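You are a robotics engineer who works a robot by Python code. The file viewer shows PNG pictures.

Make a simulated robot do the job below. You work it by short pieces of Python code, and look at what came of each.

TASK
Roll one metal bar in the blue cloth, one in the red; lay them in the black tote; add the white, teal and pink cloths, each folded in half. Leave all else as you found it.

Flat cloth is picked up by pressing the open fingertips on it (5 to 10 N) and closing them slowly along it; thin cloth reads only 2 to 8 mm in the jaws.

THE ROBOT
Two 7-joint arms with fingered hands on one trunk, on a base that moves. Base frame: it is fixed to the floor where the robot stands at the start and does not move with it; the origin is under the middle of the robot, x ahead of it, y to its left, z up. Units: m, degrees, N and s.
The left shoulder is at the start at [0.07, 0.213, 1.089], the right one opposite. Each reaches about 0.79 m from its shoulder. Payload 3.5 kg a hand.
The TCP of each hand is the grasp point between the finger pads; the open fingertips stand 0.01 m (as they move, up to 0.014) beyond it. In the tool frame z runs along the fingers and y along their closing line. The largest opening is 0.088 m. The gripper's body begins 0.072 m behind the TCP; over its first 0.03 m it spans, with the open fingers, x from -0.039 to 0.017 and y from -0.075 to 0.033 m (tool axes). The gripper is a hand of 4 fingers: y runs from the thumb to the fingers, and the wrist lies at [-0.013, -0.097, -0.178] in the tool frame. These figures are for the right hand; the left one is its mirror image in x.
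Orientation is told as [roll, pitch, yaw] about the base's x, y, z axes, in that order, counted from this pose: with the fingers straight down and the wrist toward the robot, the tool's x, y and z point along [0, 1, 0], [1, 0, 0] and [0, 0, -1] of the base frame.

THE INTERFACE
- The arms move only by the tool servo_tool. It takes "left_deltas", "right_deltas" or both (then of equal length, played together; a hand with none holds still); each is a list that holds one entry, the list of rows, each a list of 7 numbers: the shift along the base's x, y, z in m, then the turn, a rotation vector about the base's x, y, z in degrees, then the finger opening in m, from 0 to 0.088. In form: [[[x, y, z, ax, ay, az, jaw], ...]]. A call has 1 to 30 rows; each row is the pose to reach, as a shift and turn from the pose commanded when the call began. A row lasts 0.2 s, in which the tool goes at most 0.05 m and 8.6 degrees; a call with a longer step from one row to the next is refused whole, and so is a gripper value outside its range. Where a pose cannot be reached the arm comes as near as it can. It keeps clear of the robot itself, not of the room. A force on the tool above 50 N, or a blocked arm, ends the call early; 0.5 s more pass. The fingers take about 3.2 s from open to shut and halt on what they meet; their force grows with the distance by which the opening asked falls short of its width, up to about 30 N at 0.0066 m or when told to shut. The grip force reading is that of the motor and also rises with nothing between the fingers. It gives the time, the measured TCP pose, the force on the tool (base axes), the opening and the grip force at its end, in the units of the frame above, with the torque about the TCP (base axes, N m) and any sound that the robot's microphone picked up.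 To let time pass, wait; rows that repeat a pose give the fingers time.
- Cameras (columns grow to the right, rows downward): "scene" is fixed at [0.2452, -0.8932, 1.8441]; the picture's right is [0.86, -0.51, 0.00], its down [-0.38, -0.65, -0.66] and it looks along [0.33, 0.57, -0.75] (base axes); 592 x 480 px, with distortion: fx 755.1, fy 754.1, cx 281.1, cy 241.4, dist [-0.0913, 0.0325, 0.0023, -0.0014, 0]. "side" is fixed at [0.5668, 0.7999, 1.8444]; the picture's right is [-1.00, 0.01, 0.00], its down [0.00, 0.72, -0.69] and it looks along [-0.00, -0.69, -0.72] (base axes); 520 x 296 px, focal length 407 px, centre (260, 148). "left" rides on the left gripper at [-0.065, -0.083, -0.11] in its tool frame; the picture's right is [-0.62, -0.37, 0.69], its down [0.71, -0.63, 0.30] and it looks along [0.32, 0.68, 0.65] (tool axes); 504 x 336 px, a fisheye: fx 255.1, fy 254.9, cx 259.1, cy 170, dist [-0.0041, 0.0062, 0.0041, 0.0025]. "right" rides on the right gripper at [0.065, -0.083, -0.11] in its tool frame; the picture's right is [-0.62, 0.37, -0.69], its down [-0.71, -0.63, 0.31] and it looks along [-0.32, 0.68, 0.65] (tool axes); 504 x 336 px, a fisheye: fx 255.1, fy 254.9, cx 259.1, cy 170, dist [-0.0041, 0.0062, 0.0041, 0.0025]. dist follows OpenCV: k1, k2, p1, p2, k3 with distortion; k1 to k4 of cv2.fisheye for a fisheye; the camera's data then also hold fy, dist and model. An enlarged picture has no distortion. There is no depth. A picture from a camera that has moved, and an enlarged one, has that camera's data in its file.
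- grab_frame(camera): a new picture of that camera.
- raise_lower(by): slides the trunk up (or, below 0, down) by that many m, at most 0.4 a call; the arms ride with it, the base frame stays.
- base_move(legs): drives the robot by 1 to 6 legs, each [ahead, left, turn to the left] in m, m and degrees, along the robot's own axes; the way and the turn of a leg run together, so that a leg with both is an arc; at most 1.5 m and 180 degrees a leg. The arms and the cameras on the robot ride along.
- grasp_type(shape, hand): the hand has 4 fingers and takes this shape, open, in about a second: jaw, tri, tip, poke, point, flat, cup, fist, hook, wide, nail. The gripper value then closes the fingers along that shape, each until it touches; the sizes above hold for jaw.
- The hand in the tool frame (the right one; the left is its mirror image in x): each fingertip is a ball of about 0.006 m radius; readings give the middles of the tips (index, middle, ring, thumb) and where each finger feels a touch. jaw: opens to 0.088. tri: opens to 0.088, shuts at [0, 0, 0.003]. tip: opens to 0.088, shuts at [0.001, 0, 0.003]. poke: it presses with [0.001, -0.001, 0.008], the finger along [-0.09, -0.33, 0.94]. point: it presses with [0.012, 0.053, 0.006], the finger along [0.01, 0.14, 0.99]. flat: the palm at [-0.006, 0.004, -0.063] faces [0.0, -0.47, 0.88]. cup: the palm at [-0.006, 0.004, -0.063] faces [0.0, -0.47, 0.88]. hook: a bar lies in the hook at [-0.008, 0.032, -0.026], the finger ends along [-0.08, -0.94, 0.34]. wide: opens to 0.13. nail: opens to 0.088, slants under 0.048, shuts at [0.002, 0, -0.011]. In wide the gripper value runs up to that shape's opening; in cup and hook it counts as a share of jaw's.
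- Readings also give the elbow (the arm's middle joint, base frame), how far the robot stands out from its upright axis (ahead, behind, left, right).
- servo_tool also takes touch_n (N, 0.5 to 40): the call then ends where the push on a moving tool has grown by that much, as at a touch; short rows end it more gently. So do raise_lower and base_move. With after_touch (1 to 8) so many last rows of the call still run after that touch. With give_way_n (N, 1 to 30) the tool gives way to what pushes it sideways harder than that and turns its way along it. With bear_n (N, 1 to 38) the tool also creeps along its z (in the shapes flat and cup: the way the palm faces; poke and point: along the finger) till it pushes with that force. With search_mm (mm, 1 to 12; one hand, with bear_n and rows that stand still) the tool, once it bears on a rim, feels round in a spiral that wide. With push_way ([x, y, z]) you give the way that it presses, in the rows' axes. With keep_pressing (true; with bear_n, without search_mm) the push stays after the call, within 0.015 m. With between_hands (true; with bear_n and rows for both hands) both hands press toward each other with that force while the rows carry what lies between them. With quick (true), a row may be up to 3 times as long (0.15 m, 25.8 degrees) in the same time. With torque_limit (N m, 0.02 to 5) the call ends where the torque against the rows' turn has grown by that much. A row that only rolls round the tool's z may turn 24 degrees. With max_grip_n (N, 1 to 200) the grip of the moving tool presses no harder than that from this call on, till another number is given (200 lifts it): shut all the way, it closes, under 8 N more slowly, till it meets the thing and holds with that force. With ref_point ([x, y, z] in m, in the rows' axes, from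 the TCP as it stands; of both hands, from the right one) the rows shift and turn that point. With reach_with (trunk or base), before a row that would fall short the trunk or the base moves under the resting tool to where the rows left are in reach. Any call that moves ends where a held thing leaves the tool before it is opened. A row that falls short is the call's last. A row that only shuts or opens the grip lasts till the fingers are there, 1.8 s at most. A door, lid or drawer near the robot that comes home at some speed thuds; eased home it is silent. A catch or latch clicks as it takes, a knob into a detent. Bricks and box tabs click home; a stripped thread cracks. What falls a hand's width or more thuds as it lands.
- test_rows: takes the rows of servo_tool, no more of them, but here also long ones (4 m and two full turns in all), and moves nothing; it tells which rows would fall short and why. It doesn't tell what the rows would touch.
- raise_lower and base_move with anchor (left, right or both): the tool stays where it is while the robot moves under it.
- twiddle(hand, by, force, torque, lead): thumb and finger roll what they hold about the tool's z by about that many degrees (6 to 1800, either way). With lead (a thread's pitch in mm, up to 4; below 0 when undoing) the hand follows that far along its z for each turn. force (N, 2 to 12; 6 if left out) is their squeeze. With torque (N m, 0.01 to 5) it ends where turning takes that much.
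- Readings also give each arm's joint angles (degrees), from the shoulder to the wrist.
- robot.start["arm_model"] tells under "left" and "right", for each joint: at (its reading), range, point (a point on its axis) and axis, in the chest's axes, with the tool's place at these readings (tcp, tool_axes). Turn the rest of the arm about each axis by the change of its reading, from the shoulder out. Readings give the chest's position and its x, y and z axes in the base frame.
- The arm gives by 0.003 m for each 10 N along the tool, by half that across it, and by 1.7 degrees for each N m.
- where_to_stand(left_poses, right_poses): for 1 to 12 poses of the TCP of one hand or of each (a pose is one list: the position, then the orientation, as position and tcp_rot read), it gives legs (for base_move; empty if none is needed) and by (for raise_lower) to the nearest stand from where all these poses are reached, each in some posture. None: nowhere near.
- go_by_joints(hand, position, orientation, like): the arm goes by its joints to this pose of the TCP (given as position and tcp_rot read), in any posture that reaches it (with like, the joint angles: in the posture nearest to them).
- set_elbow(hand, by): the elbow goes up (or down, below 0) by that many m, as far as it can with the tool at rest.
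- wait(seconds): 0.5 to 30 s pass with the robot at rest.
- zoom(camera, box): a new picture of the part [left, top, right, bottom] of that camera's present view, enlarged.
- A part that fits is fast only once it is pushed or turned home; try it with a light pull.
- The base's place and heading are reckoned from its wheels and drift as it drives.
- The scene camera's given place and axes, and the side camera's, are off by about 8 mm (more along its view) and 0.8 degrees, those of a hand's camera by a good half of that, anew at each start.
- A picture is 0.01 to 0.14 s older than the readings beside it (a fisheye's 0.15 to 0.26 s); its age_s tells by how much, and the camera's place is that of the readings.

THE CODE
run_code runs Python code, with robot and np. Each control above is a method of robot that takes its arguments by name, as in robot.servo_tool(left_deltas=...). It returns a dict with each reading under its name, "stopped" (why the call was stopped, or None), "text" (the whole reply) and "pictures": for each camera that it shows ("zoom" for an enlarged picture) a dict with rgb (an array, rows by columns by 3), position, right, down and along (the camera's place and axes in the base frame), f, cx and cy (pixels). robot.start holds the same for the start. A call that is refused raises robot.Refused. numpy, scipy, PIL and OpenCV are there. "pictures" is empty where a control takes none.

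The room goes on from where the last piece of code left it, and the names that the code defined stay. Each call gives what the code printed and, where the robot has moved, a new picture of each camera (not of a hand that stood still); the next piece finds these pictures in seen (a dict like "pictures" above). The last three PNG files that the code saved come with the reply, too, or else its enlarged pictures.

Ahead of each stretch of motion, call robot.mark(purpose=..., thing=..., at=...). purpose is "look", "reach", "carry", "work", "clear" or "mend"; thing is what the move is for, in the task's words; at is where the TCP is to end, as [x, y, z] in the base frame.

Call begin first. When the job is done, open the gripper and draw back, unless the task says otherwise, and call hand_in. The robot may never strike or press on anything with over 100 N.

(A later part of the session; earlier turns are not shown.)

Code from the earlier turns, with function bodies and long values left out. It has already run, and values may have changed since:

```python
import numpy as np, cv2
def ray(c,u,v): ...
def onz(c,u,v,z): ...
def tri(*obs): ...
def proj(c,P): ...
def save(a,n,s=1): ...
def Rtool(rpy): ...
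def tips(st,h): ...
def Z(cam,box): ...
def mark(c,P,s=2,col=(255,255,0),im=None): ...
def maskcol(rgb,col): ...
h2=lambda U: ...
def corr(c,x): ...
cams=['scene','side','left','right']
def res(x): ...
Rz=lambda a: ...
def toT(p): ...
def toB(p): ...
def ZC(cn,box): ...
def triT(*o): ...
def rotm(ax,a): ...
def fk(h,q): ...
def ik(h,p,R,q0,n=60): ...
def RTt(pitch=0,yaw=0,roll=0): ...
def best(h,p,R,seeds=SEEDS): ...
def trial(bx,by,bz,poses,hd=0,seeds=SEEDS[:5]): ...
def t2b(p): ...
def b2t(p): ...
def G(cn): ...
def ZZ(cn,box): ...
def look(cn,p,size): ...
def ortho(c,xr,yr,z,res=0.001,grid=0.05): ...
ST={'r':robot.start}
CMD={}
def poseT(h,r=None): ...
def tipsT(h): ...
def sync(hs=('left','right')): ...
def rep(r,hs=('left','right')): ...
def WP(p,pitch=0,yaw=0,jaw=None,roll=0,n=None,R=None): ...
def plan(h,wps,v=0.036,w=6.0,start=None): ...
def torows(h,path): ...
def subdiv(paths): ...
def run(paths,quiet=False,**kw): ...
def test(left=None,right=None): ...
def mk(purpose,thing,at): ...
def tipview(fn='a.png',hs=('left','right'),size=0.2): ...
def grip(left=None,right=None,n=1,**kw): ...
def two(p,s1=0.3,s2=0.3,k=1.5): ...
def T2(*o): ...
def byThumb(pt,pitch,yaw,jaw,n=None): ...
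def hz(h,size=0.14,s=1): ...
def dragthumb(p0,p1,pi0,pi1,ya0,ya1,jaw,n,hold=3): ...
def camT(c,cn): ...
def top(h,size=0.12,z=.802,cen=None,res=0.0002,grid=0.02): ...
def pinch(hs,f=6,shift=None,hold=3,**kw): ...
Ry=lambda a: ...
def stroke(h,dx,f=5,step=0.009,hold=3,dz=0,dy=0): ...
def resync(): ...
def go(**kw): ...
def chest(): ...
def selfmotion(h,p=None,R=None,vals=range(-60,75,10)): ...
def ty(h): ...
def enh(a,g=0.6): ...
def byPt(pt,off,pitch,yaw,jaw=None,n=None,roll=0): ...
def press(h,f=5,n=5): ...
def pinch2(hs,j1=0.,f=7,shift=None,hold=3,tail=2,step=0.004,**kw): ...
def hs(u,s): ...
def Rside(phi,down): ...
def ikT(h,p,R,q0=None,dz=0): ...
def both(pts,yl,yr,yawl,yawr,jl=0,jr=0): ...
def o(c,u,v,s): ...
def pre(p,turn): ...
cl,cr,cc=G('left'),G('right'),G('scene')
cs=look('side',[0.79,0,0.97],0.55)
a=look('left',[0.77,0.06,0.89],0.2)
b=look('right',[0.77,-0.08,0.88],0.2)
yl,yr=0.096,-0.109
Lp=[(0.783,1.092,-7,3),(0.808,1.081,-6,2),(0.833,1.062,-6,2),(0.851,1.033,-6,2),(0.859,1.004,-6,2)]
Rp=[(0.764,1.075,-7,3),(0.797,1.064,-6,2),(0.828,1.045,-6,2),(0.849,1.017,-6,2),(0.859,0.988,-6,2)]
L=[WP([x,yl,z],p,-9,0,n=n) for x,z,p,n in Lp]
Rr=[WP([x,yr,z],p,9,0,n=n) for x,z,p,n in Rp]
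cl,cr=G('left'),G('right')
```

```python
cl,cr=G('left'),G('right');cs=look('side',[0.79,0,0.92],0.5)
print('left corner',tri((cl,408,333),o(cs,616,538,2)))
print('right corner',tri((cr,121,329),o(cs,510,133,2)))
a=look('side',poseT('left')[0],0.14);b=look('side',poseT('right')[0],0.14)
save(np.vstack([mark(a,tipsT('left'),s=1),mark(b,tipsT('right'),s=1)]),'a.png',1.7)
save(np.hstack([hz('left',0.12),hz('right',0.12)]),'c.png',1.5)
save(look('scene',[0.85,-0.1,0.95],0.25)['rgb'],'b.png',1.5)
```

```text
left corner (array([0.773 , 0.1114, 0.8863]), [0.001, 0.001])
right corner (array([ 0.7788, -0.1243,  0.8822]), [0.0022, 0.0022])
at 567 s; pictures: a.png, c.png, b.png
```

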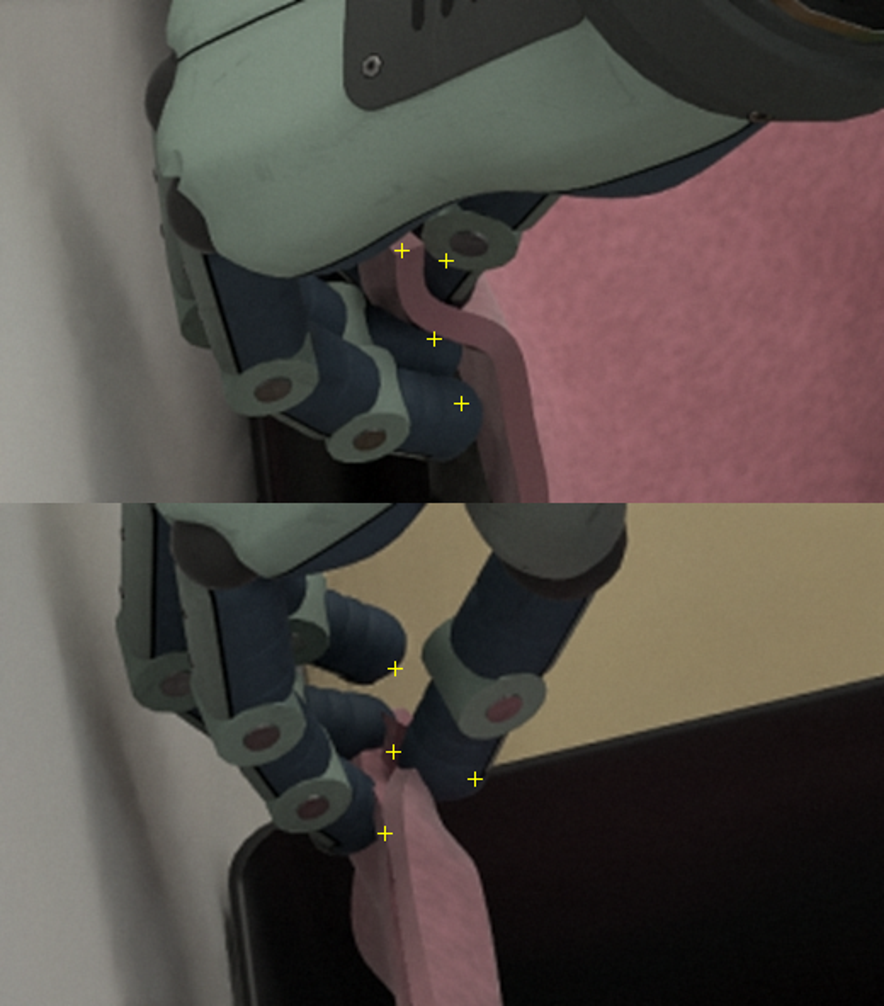

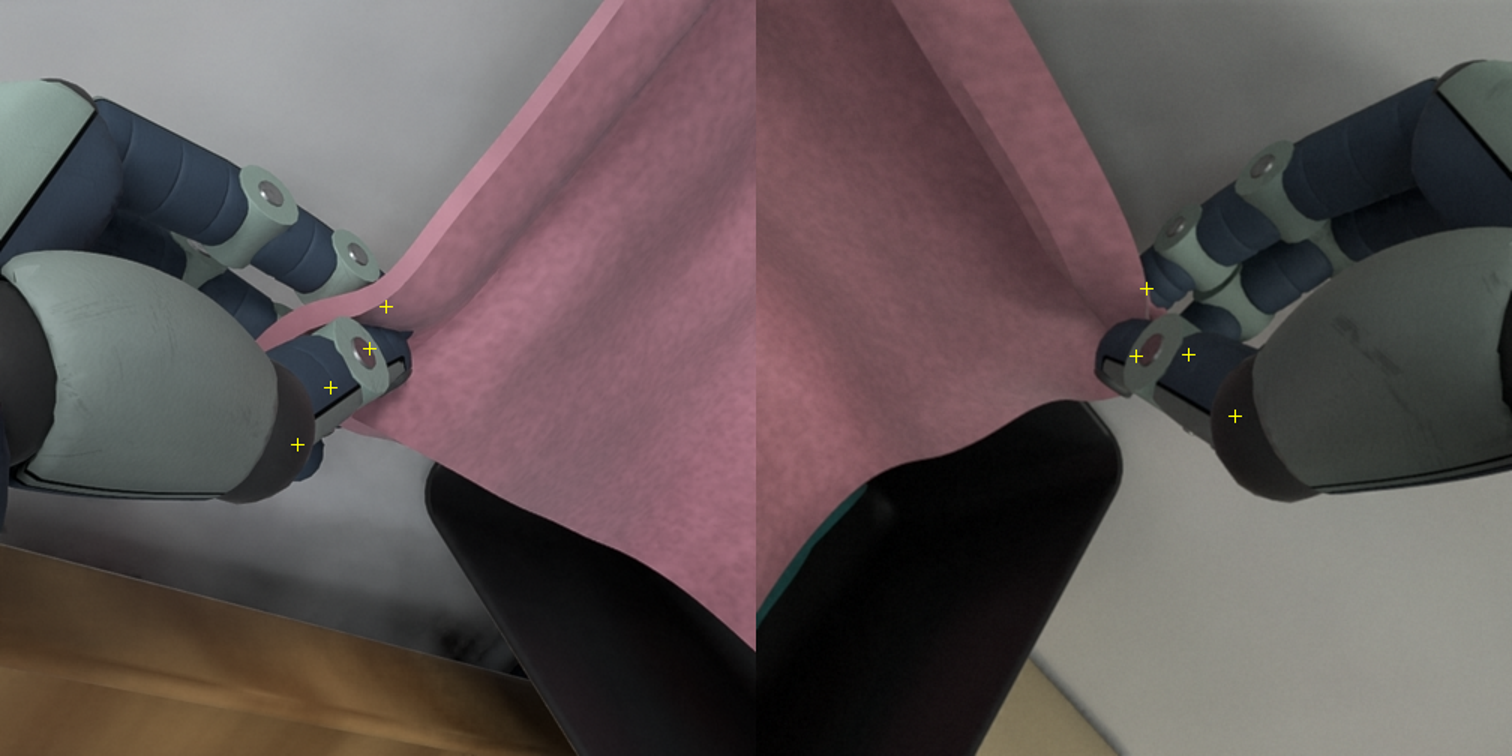

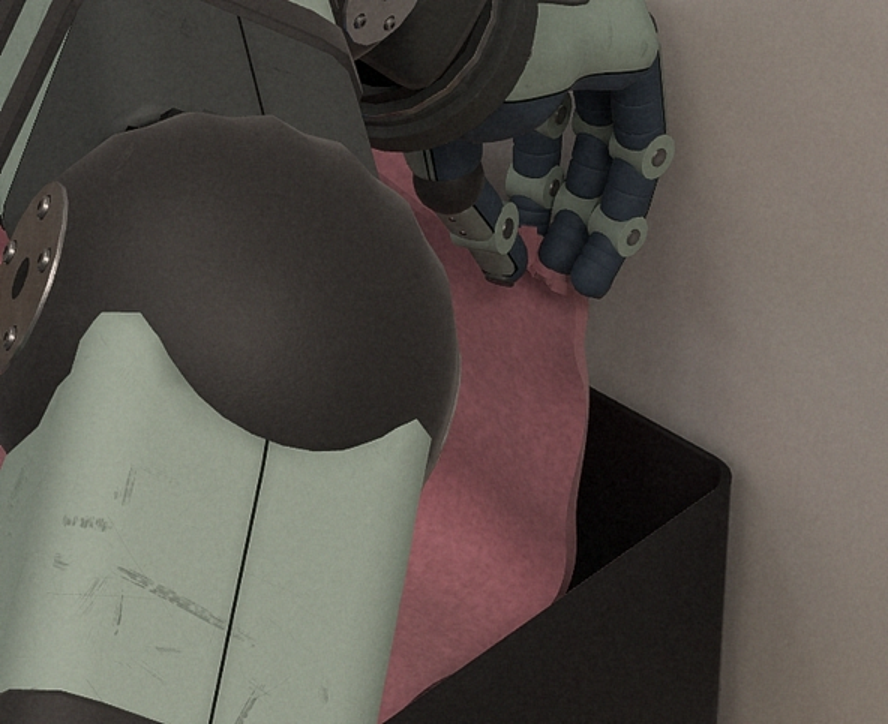

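```python
Lp=[(0.856,0.095,0.967,-4,2),(0.837,0.094,0.933,-1,2),(0.807,0.093,0.912,2,2),(0.787,0.093,0.903,4,2)]
Rp=[(0.856,-0.11,0.957,-4,2),(0.837,-0.111,0.928,-1,2),(0.807,-0.112,0.908,2,2),(0.787,-0.112,0.899,4,2)]
L=[WP([x,y,z],p,-8,0,n=n) for x,y,z,p,n in Lp];Rr=[WP([x,y,z],p,10,0,n=n) for x,y,z,p,n in Rp]
mk('work','pink cloth',[0.787,0.093,0.903])
r=go(left=L,right=Rr)
save(look('side',[0.81,0,0.90],0.45)['rgb'],'a.png',2)
cl,cr=G('left'),G('right')
save(np.hstack([cl['rgb'],cr['rgb']]),'c.png',1.5)
save(np.hstack([hz('left',0.12),hz('right',0.12)]),'b.png',1.5)
```

```text
t 569.0 stopped: None
  left [0.7877 0.0926 0.9035] rpy [-0.1  3.9 -7.8] F [-0.2 -2.  -0.8] M [0.11, -0.1, 0.07] w 0.0 gf 30.0 q [115.  32.  52.  72.  41. -14. -62.]
  right [ 0.788  -0.1126  0.8991] rpy [ 0.1  4.  10.1] F [0.2 1.5 1.3] M [-0.08, 0.04, 0.0] w 0.0021 gf 30.1 q [120.  -9.  48.  72.  51.  -9.  -3.]
   > left joints allow a turn about the tool's z of: [60.0, -80.0]
   > right joints allow a turn about the tool's z of: [20.0, -100.0]
   > stops so far: 2
at 569 s; pictures: scene, right, left, side, a.png, c.png, b.png
```

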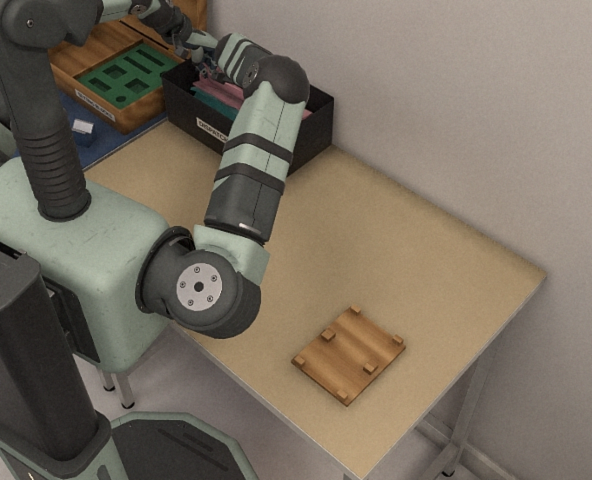

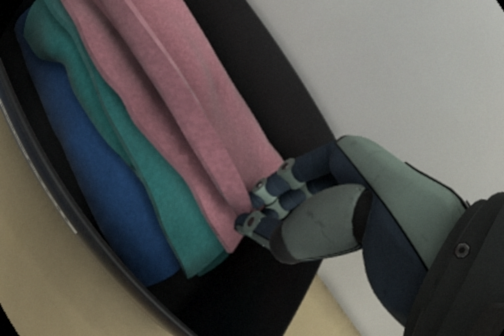

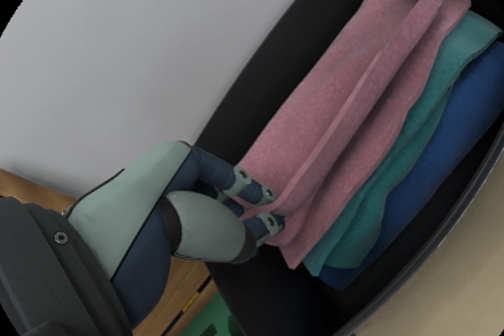

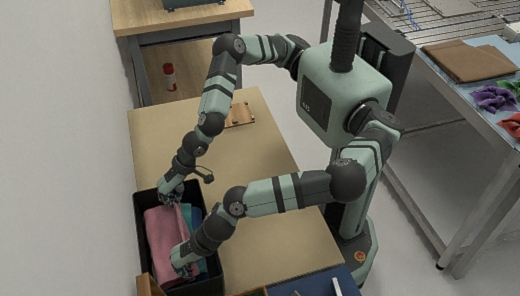

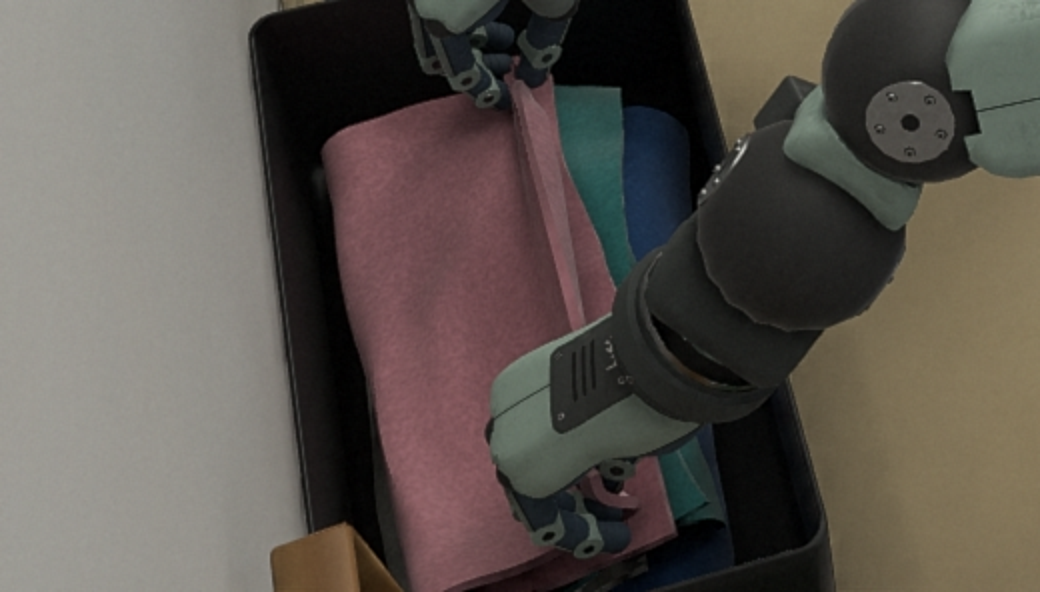

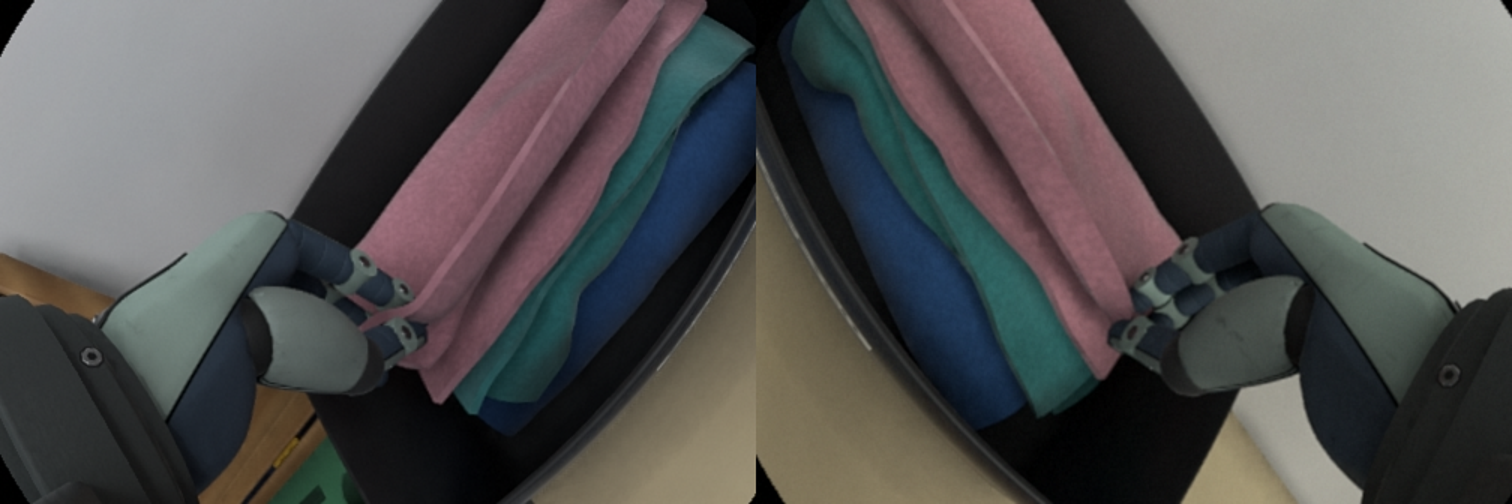

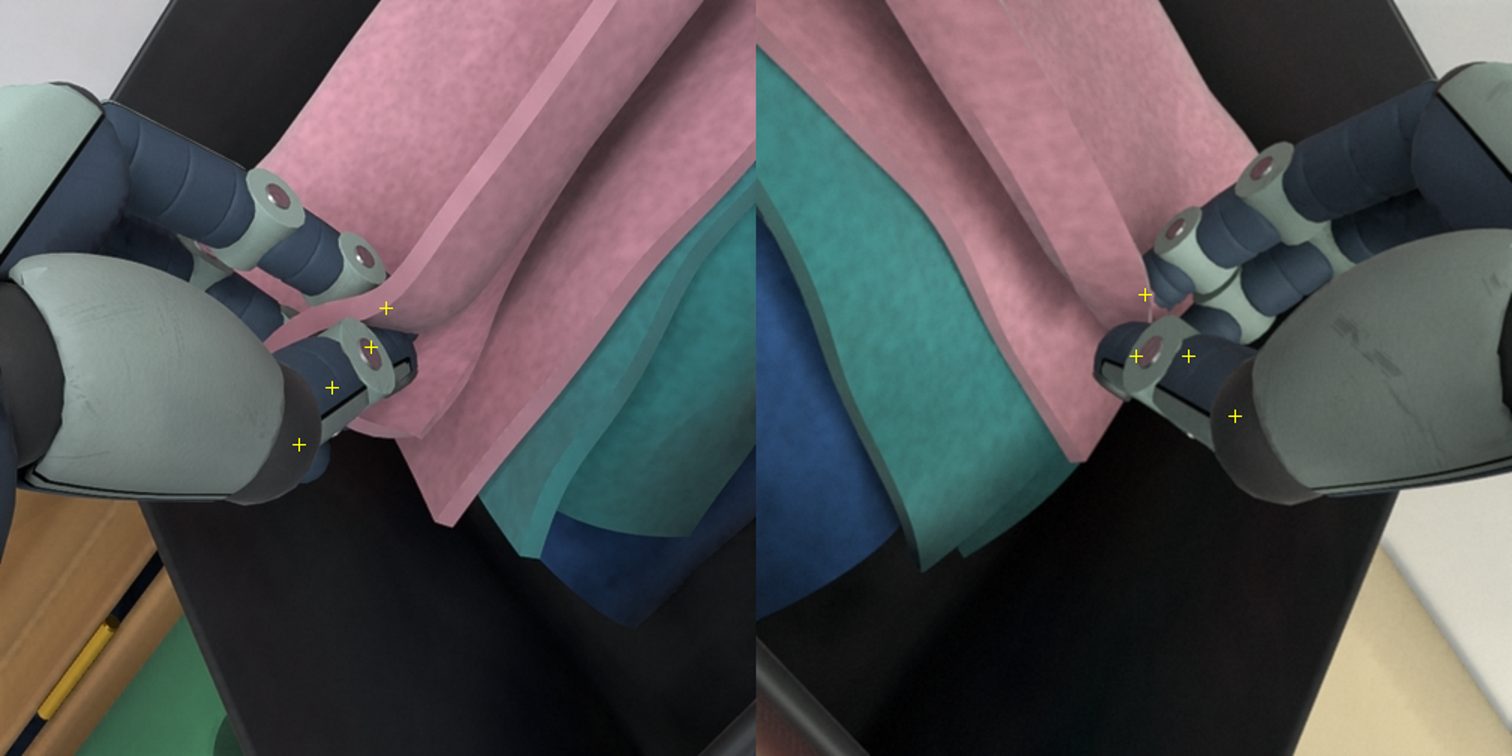

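```python
pl=CMD['left'][0].copy();pr=CMD['right'][0].copy()
tl=ty('left');tr=ty('right')
L=[WP(pl-0.014*tl+[0,0,0.001],11,-8,0.034,n=7),WP(pl-0.014*tl+[0,0,0.001],11,-8,0.034,n=1),WP(pl-0.02*tl+[0,0,0.025],11,-8,0.034,n=3),WP([0.755,0.093,0.985],4,-8,0.034,n=3)]
Rr=[WP(pr-0.010*tr+[0,0,0.001],11,10,0.028,n=7),WP(pr-0.010*tr+[0,0,0.001],11,10,0.028,n=1),WP(pr-0.016*tr+[0,0,0.025],11,10,0.028,n=3),WP([0.755,-0.112,0.985],4,10,0.028,n=3)]
test(L,Rr)
mk('clear','pink cloth',[0.755,0.093,0.985])
r=go(left=L,right=Rr)
save(look('side',[0.81,0,0.90],0.45)['rgb'],'a.png',2)
cl,cr=G('left'),G('right')
save(np.hstack([cl['rgb'],cr['rgb']]),'c.png',1.5)
a=look('left',[0.80,0.05,0.89],0.25);b=look('right',[0.80,-0.06,0.88],0.25)
save(np.hstack([a['rgb'],b['rgb']]),'b.png',1.5)
```

```text
test 14 rows: every row is in reach
left fingertips at the last pose, as now bent (base frame): [[0.707, 0.299, 0.98], [0.698, 0.315, 0.983], [0.693, 0.326, 0.985], [0.7, 0.303, 0.985]]
right fingertips at the last pose, as now bent (base frame): [[0.764, 0.116, 0.98], [0.767, 0.102, 0.981], [0.769, 0.087, 0.985], [0.753, 0.108, 0.984]]
t 573.0 stopped: None
  left [0.7553 0.0928 0.9846] rpy [-0.1  3.9 -7.9] F [-0.3 -1.  -0.5] M [0.12, -0.04, 0.05] w 0.0319 gf 0.1 q [128.  35.  52.  79.  48. -19. -60.]
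  right [ 0.7553 -0.112   0.9848] rpy [-0.2  4.2 10.1] F [0.3 0.3 0.4] M [-0.07, 0.05, -0.02] w 0.0254 gf 0.1 q [132.  -7.  53.  76.  56. -17.  -2.]
   > left joints allow a turn about the tool's z of: [70.0, -80.0]
   > right joints allow a turn about the tool's z of: [20.0, -110.0]
   > stops so far: 2
at 573 s; pictures: scene, right, left, side, a.png, c.png, b.png
```

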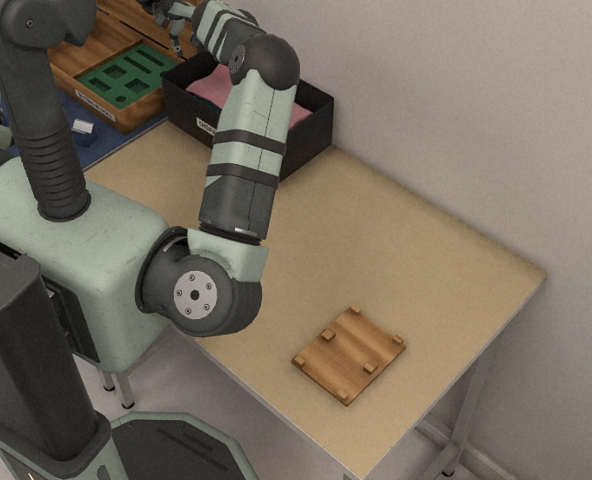

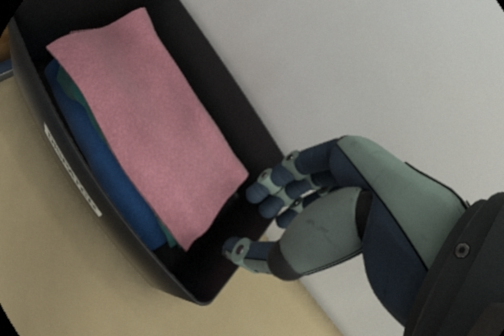

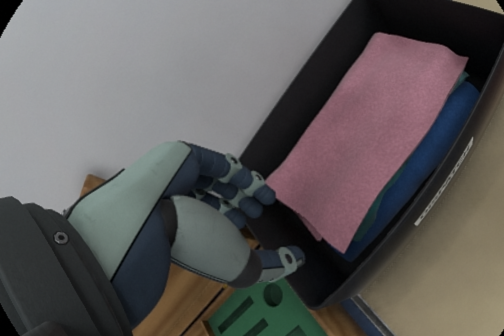

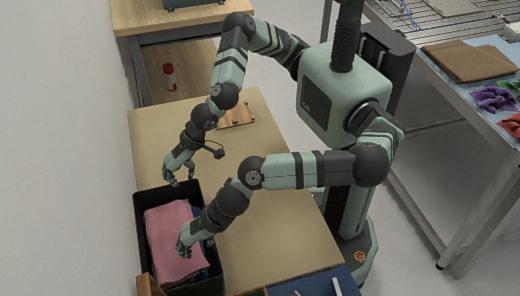

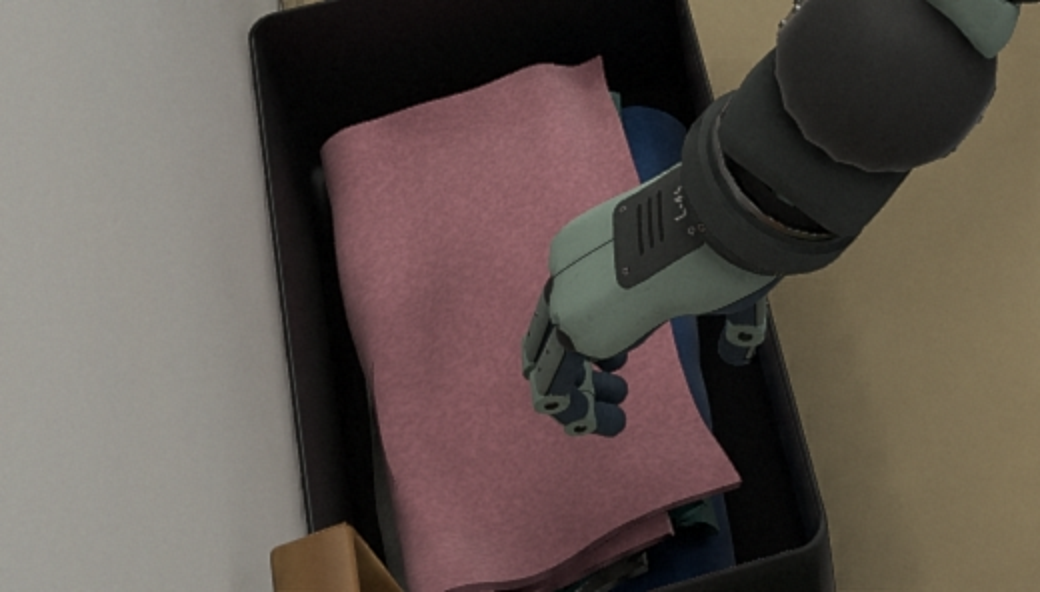

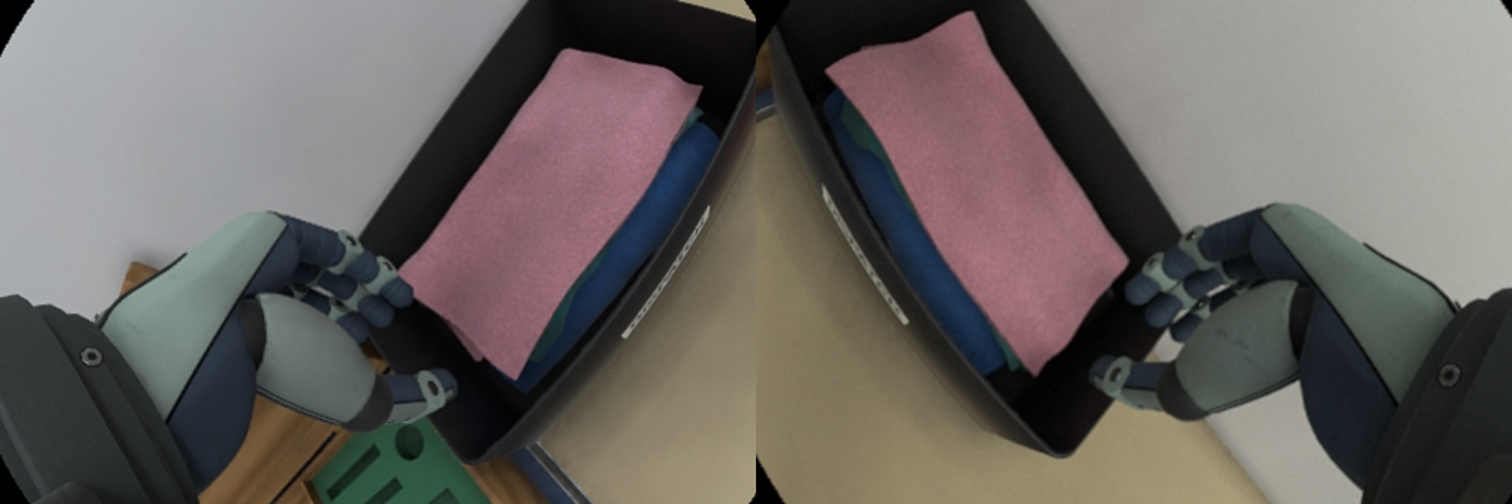

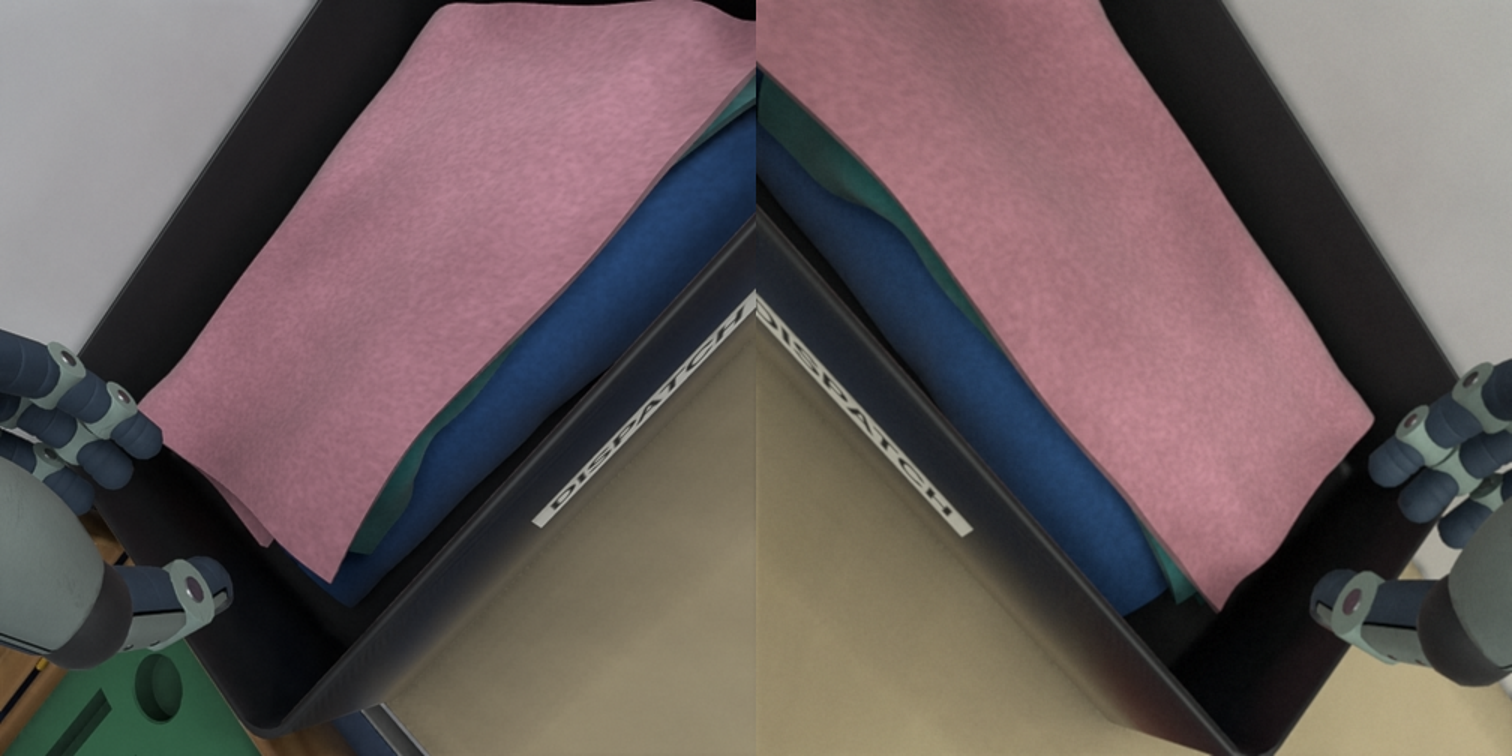

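```python
cs=look('side',[0.81,0,0.90],0.45)
print('upper left',tri((cl,344,253),(cr,47,46),o(cs,740,482,2)))
print('upper right',tri((cl,468,57),(cr,186,251),o(cs,601,56,2)))
print('lower left',tri((cl,320,240),o(cs,675,533,2)))
print('fold right',tri((cl,377,33),(cr,249,175),o(cs,325,145,2)))
print('fold left',tri((cl,265,181),(cr,144,8)))
save(np.vstack([ortho(cl,[0.72,0.92],[-0.17,0.17],0.893,res=0.0004,grid=0.02),ortho(cr,[0.72,0.92],[-0.17,0.17],0.893,res=0.0004,grid=0.02)]),'b.png',1)
save(look('side',[0.80,0.11,0.88],0.2)['rgb'],'a.png',2)
save(look('scene',[0.80,-0.05,0.88],0.4)['rgb'],'c.png',1.5)
```

```text
upper left (array([0.7382, 0.1025, 0.893 ]), [0.0029, 0.0052, 0.0029])
upper right (array([ 0.7555, -0.1345,  0.8663]), [0.0036, 0.0029, 0.0049])
lower left (array([0.7702, 0.1117, 0.8838]), [0.0001, 0.0001])
fold right (array([ 0.8829, -0.1259,  0.8624]), [0.0018, 0.0037, 0.0041])
fold left (array([0.8359, 0.0996, 0.9217]), [0.002, 0.002])
at 573 s; pictures: b.png, a.png, c.png
```

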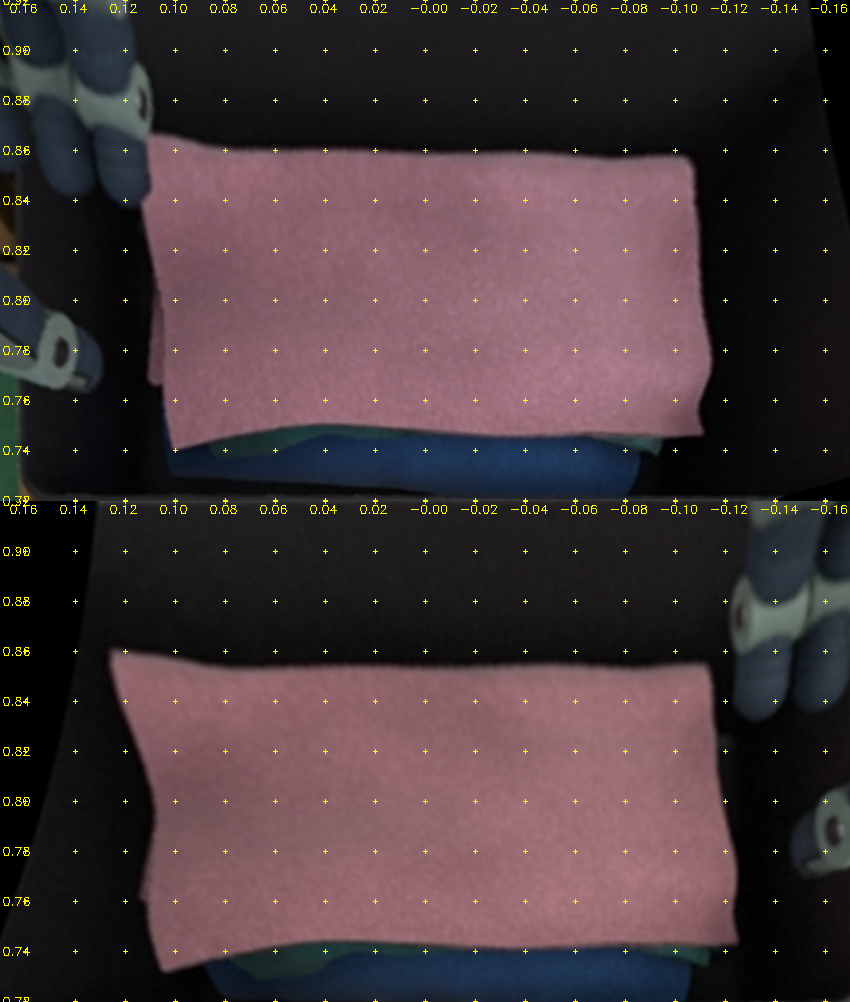

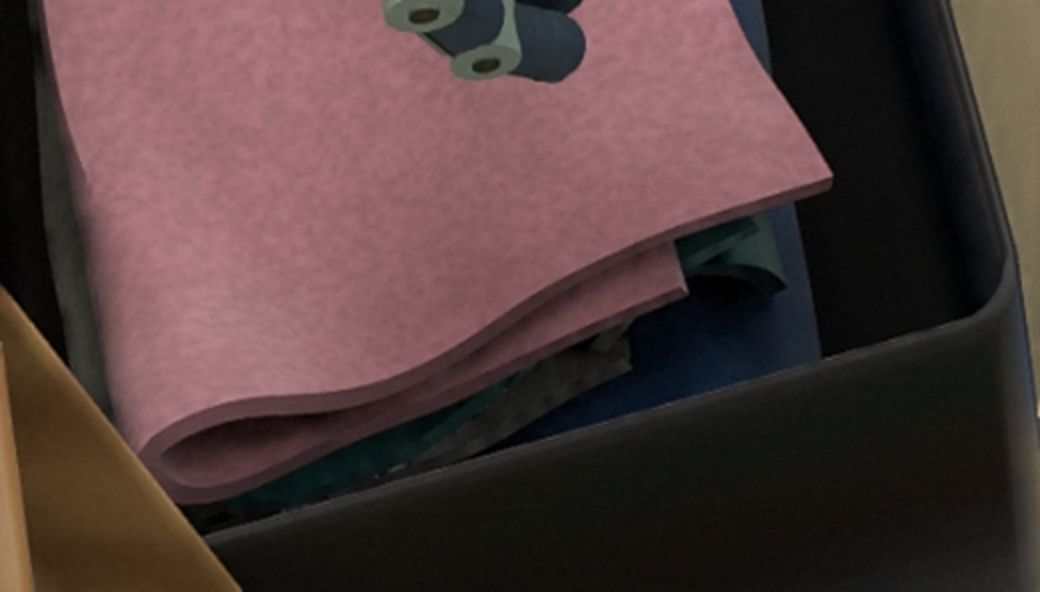

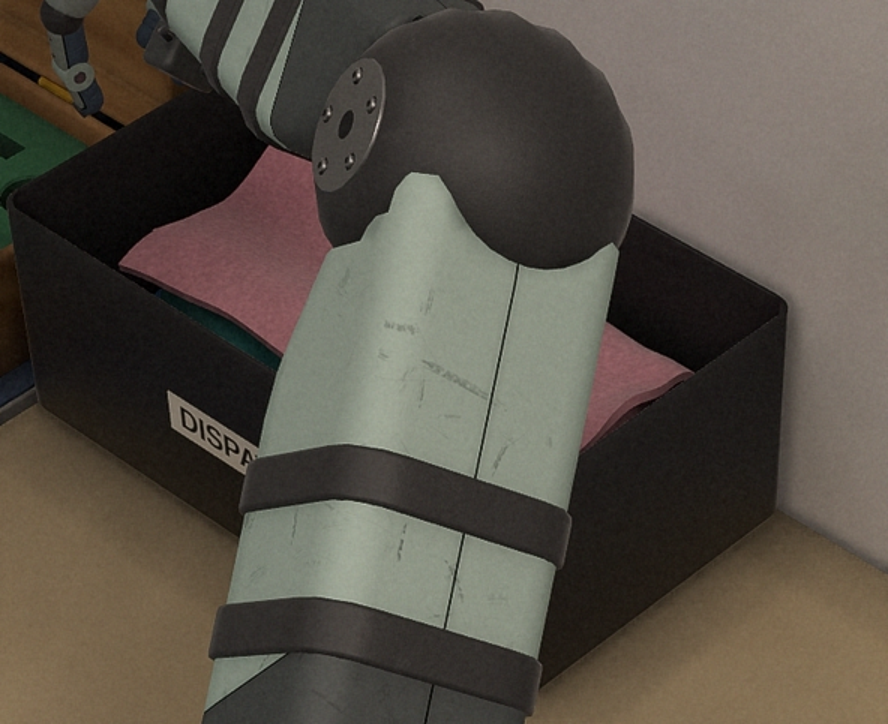

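```python
from scipy.ndimage import gaussian_filter as gf, uniform_filter as uf
def hmap(cams,xr,yr,zs,res=0.0005,win=31):
    best=None;S=[]
    for z in zs:
        ims=[]
        for c in cams:
            g=ortho(c,xr,yr,z,res=res,grid=0).astype(float).mean(2)
            g=gf(g,1.0)-gf(g,6);ims.append(g)
        s=0;k=0
        for i in range(len(ims)):
            for j in range(i+1,len(ims)):
                a,b=ims[i],ims[j]
                s=s+uf(a*b,win)/np.sqrt(uf(a*a,win)*uf(b*b,win)+1e-6);k+=1
        S.append(s/k)
    S=np.array(S);return np.array(zs)[S.argmax(0)],S.max(0)
zs=np.arange(0.85,0.93,0.001)
for yc in (0.06,0.0,-0.07):
    P=[0.81,yc,0.89]
    cams=[look('left',P,0.2),look('right',P,0.2),look('side',P,0.22)]
    xr=[0.745,0.88];yr=[yc-0.04,yc+0.04]
    for sel in ([0,1],[0,1,2]):
        Z,Q=hmap([cams[i] for i in sel],xr,yr,zs)
        print('cams',sel)
        for y in (yc+0.025,yc,yc-0.025):
            print(' y %.3f'%y,' '.join('%.3f(%.1f)'%(Z[int((xr[1]-x)/.0005),int((yr[1]-y)/.0005)],Q[int((xr[1]-x)/.0005),int((yr[1]-y)/.0005)]) for x in np.arange(0.76,0.875,0.015)))
print(np.arange(0.76,0.875,0.015))
print(tipsT('left').round(3),tipsT('right').round(3))
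save(np.hstack([c['rgb'][:296] for c in cams]),'a.png',1)
```

```text
cams [0, 1]
 y 0.085 0.873(0.2) 0.870(0.2) 0.905(0.2) 0.859(0.1) 0.926(0.6) 0.906(0.5) 0.915(0.7) 0.898(0.4)
 y 0.060 0.912(0.3) 0.857(0.3) 0.903(0.3) 0.886(0.3) 0.922(0.5) 0.928(0.8) 0.911(0.6) 0.895(0.5)
 y 0.035 0.922(0.1) 0.906(0.2) 0.895(0.3) 0.913(0.2) 0.922(0.5) 0.928(0.8) 0.912(0.7) 0.930(0.6)
cams [0, 1, 2]
 y 0.085 0.915(0.2) 0.868(0.1) 0.930(0.1) 0.906(0.1) 0.926(0.1) 0.906(0.2) 0.915(0.4) 0.870(0.4)
 y 0.060 0.884(0.3) 0.856(0.2) 0.898(0.2) 0.914(0.2) 0.921(0.2) 0.928(0.3) 0.911(0.2) 0.871(0.4)
 y 0.035 0.884(0.3) 0.872(0.2) 0.904(0.2) 0.884(0.1) 0.922(0.2) 0.928(0.3) 0.912(0.2) 0.871(0.3)
Traceback (most recent call last):
  File "code185", line 19, in <module>
    cams=[look('left',P,0.2),look('right',P,0.2),look('side',P,0.22)]
          ~~~~^^^^^^^^^^^^^^
  File "code11", line 22, in look
    return ZZ(cn,[x0,y0,x0+2*w,y0+2*h])
  File "code11", line 15, in ZZ
    def ZZ(cn,box): return camT(Z(cn,box),cn)
                                ~^^^^^^^^
TypeError: 'numpy.ndarray' object is not callable
at 573 s; pictures: 1058_zoom.png, 1060_zoom.png, 1061_zoom.png
```

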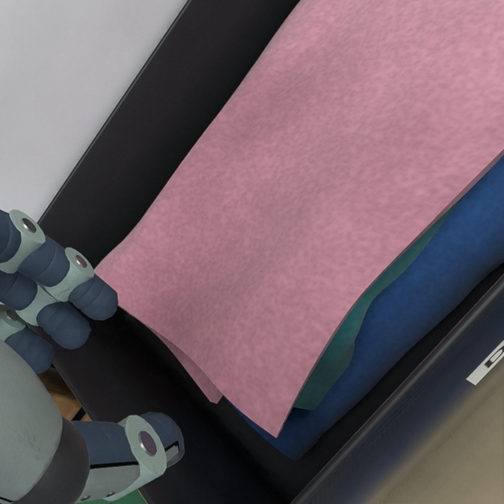

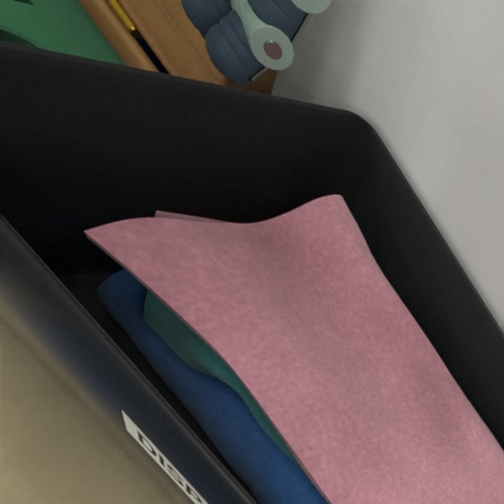

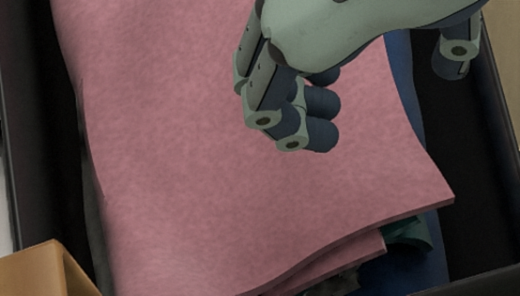

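```python
def Z(cn,box): return robot.zoom(camera=cn,box=[float(b) for b in box])['pictures']['zoom']
def hp(c,xr,yr,z,res=0.0005):
    g=ortho(c,xr,yr,z,res=res,grid=0).astype(np.float32).mean(2);return (gf(g,1.0)-gf(g,5)).astype(np.float32)
def hgt(ca,cb,x,y,zs=np.arange(0.86,0.925,0.002),hw=0.012,m=0.009):
    best=(-1,)
    for z in zs:
        a=hp(ca,[x-hw,x+hw],[y-hw,y+hw],z);b=hp(cb,[x-hw-m,x+hw+m],[y-hw-0.002,y+hw+0.002],z)
        M=cv2.matchTemplate(b,a,cv2.TM_CCOEFF_NORMED);i,j=np.unravel_index(M.argmax(),M.shape)
        if M.max()>best[0]: best=(M.max(),z,m-i*0.0005,0.002-j*0.0005)
    return best
for yc in (0.075,0.04,0.0,-0.045,-0.085):
    P=[0.81,yc,0.89];ca,cb=look('left',P,0.17),look('right',P,0.17)
    print('y',yc,' | '.join('x%.3f q%.2f z%.3f dx%.3f'%((x,)+hgt(ca,cb,x,yc)[:3]) for x in (0.765,0.785,0.805,0.825,0.845)))
cs2=look('side',[0.80,0.11,0.88],0.2)
def ony(c,u,v,y):
    o_,d=ray(c,u,v);return (o_+d*(y-o_[1])/d[1]).round(3)
for u,v in [(830,178),(680,228),(560,280),(420,365),(320,392),(230,398),(170,425),(137,462),(190,503),(400,420),(550,340),(686,290)]:
    print((u,v),ony(*o(cs2,u,v,2),0.108))
save(cs2['rgb'],'a.png',2)
```

```text
y 0.075 x0.765 q0.93 z0.860 dx-0.005 | x0.785 q0.51 z0.894 dx-0.006 | x0.805 q0.54 z0.890 dx-0.006 | x0.825 q0.87 z0.924 dx-0.003 | x0.845 q0.98 z0.900 dx-0.006
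y 0.04 x0.765 q0.95 z0.874 dx-0.006 | x0.785 q0.49 z0.888 dx-0.005 | x0.805 q0.62 z0.886 dx-0.005 | x0.825 q0.94 z0.924 dx-0.005 | x0.845 q0.96 z0.902 dx-0.005
y 0.0 x0.765 q0.92 z0.860 dx-0.006 | x0.785 q0.78 z0.884 dx-0.005 | x0.805 q0.65 z0.886 dx-0.004 | x0.825 q0.97 z0.920 dx-0.004 | x0.845 q0.99 z0.916 dx-0.004
y -0.045 x0.765 q0.90 z0.860 dx-0.005 | x0.785 q0.87 z0.878 dx-0.004 | x0.805 q0.90 z0.878 dx-0.003 | x0.825 q0.86 z0.874 dx-0.003 | x0.845 q0.89 z0.900 dx-0.003
y -0.085 x0.765 q0.92 z0.864 dx-0.004 | x0.785 q0.73 z0.880 dx-0.003 | x0.805 q0.80 z0.880 dx-0.002 | x0.825 q0.76 z0.878 dx-0.002 | x0.845 q0.91 z0.876 dx-0.003
(830, 178) [0.741 0.108 0.901]
(680, 228) [0.768 0.108 0.898]
(560, 280) [0.791 0.108 0.891]
(420, 365) [0.819 0.108 0.874]
(320, 392) [0.837 0.108 0.874]
(230, 398) [0.852 0.108 0.881]
(170, 425) [0.863 0.108 0.877]
(137, 462) [0.871 0.108 0.867]
(190, 503) [0.865 0.108 0.846]
(400, 420) [0.825 0.108 0.856]
(550, 340) [0.795 0.108 0.87 ]
(686, 290) [0.77  0.108 0.875]
at 573 s; pictures: a.png
```

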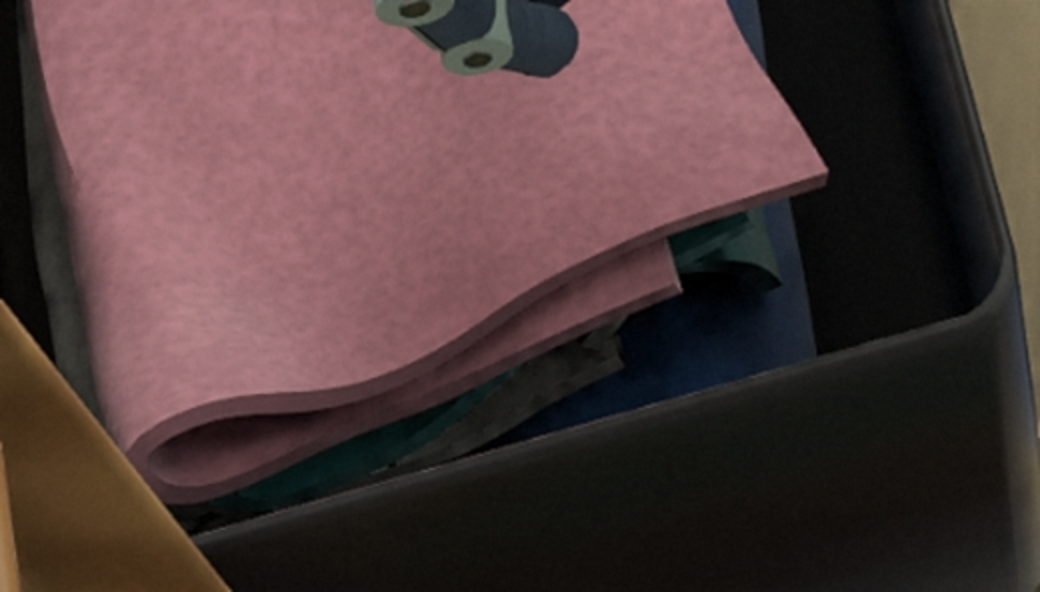

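```python
def byFingers(h,f,pitch,yaw,jaw,n):
    R=RTt(pitch,yaw,0);t=np.array(ST['r'][h+'_fingertips'])[:3].mean(0)
    return WP(np.array(f)-R@t,pitch,yaw,jaw,n=n)
FL=np.array([0.812,0.066,0.886]);FR=np.array([0.812,-0.078,0.877])
L=[byFingers('left',FL+[-0.003,0.003,0.03],7,-6,0.034,4),byFingers('left',FL,7,-6,0.034,4),byFingers('left',FL+[0.014,0,0],7,-6,0.034,4)]
Rr=[byFingers('right',FR+[-0.003,-0.003,0.03],7,8,0.028,4),byFingers('right',FR,7,8,0.028,4),byFingers('right',FR+[0.012,0,0],7,8,0.028,4)]
test(L,Rr)
for h,w in(('left',L[-1]),('right',Rr[-1])):
    print(h,w['p'].round(3),(w['p']+np.array(ST['r'][h+'_fingertips'])@w['R'].T).round(3), 'cam',(w['p']+w['R']@np.array([-0.065 if h=='left' else 0.065,-0.083,-0.11])).round(3))
```

```text
test 12 rows: every row is in reach
left fingertips at the last pose, as now bent (base frame): [[0.776, 0.284, 0.885], [0.774, 0.298, 0.885], [0.772, 0.312, 0.888], [0.731, 0.281, 0.89]]
right fingertips at the last pose, as now bent (base frame): [[0.807, 0.173, 0.876], [0.812, 0.159, 0.876], [0.819, 0.147, 0.879], [0.773, 0.152, 0.881]]
left [0.803 0.059 0.891] [[0.824 0.052 0.885]
 [0.826 0.066 0.885]
 [0.828 0.08  0.888]
 [0.78  0.062 0.89 ]] cam [0.727 0.002 1.01 ]
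right [ 0.804 -0.071  0.882] [[ 0.822 -0.064  0.875]
 [ 0.823 -0.079  0.876]
 [ 0.827 -0.091  0.88 ]
 [ 0.783 -0.074  0.882]] cam [ 0.726 -0.016  1.001]
at 573 s; pictures: scene, side
```

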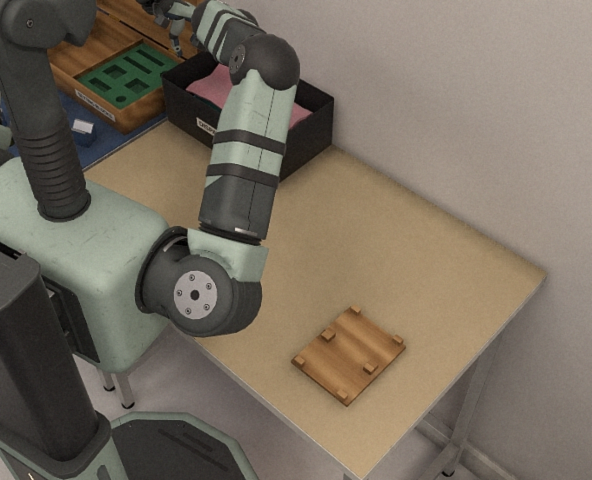

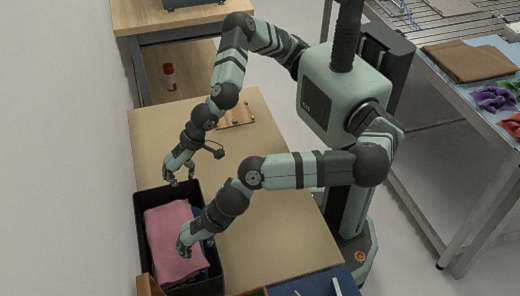

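```python
FL=np.array([0.812,0.077,0.887]);FR=np.array([0.812,-0.088,0.877])
L=[byFingers('left',FL+[-0.003,0.003,0.03],7,-15,0.034,4),byFingers('left',FL,7,-16,0.034,4),byFingers('left',FL+[0.014,0,0],7,-16,0.034,4)]
Rr=[byFingers('right',FR+[-0.003,-0.003,0.03],7,17,0.028,4),byFingers('right',FR,7,18,0.028,4),byFingers('right',FR+[0.012,0,0],7,18,0.028,4)]
cp=[]
for h,w in(('left',L[-1]),('right',Rr[-1])):
    cp.append(w['p']+w['R']@np.array([-0.065 if h=='left' else 0.065,-0.083,-0.11]))
    print(h,w['p'].round(3),(w['p']+np.array(ST['r'][h+'_fingertips'])@w['R'].T).round(3),'cam',cp[-1].round(3))
print('cam gap',np.linalg.norm(cp[0]-cp[1]))
test(L,Rr)
```

```text
left [0.802 0.074 0.892] [[0.821 0.063 0.886]
 [0.826 0.077 0.886]
 [0.83  0.091 0.889]
 [0.78  0.081 0.891]] cam [0.718 0.031 1.011]
right [ 0.803 -0.085  0.882] [[ 0.82  -0.075  0.875]
 [ 0.823 -0.089  0.876]
 [ 0.829 -0.1    0.88 ]
 [ 0.783 -0.091  0.882]] cam [ 0.717 -0.044  1.001]
cam gap 0.07597634014471467
test 12 rows: every row is in reach
left fingertips at the last pose, as now bent (base frame): [[0.77, 0.294, 0.886], [0.771, 0.308, 0.886], [0.771, 0.322, 0.889], [0.725, 0.299, 0.891]]
right fingertips at the last pose, as now bent (base frame): [[0.808, 0.162, 0.876], [0.815, 0.149, 0.876], [0.824, 0.139, 0.879], [0.778, 0.135, 0.881]]
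at 573 s; pictures: scene, side
```

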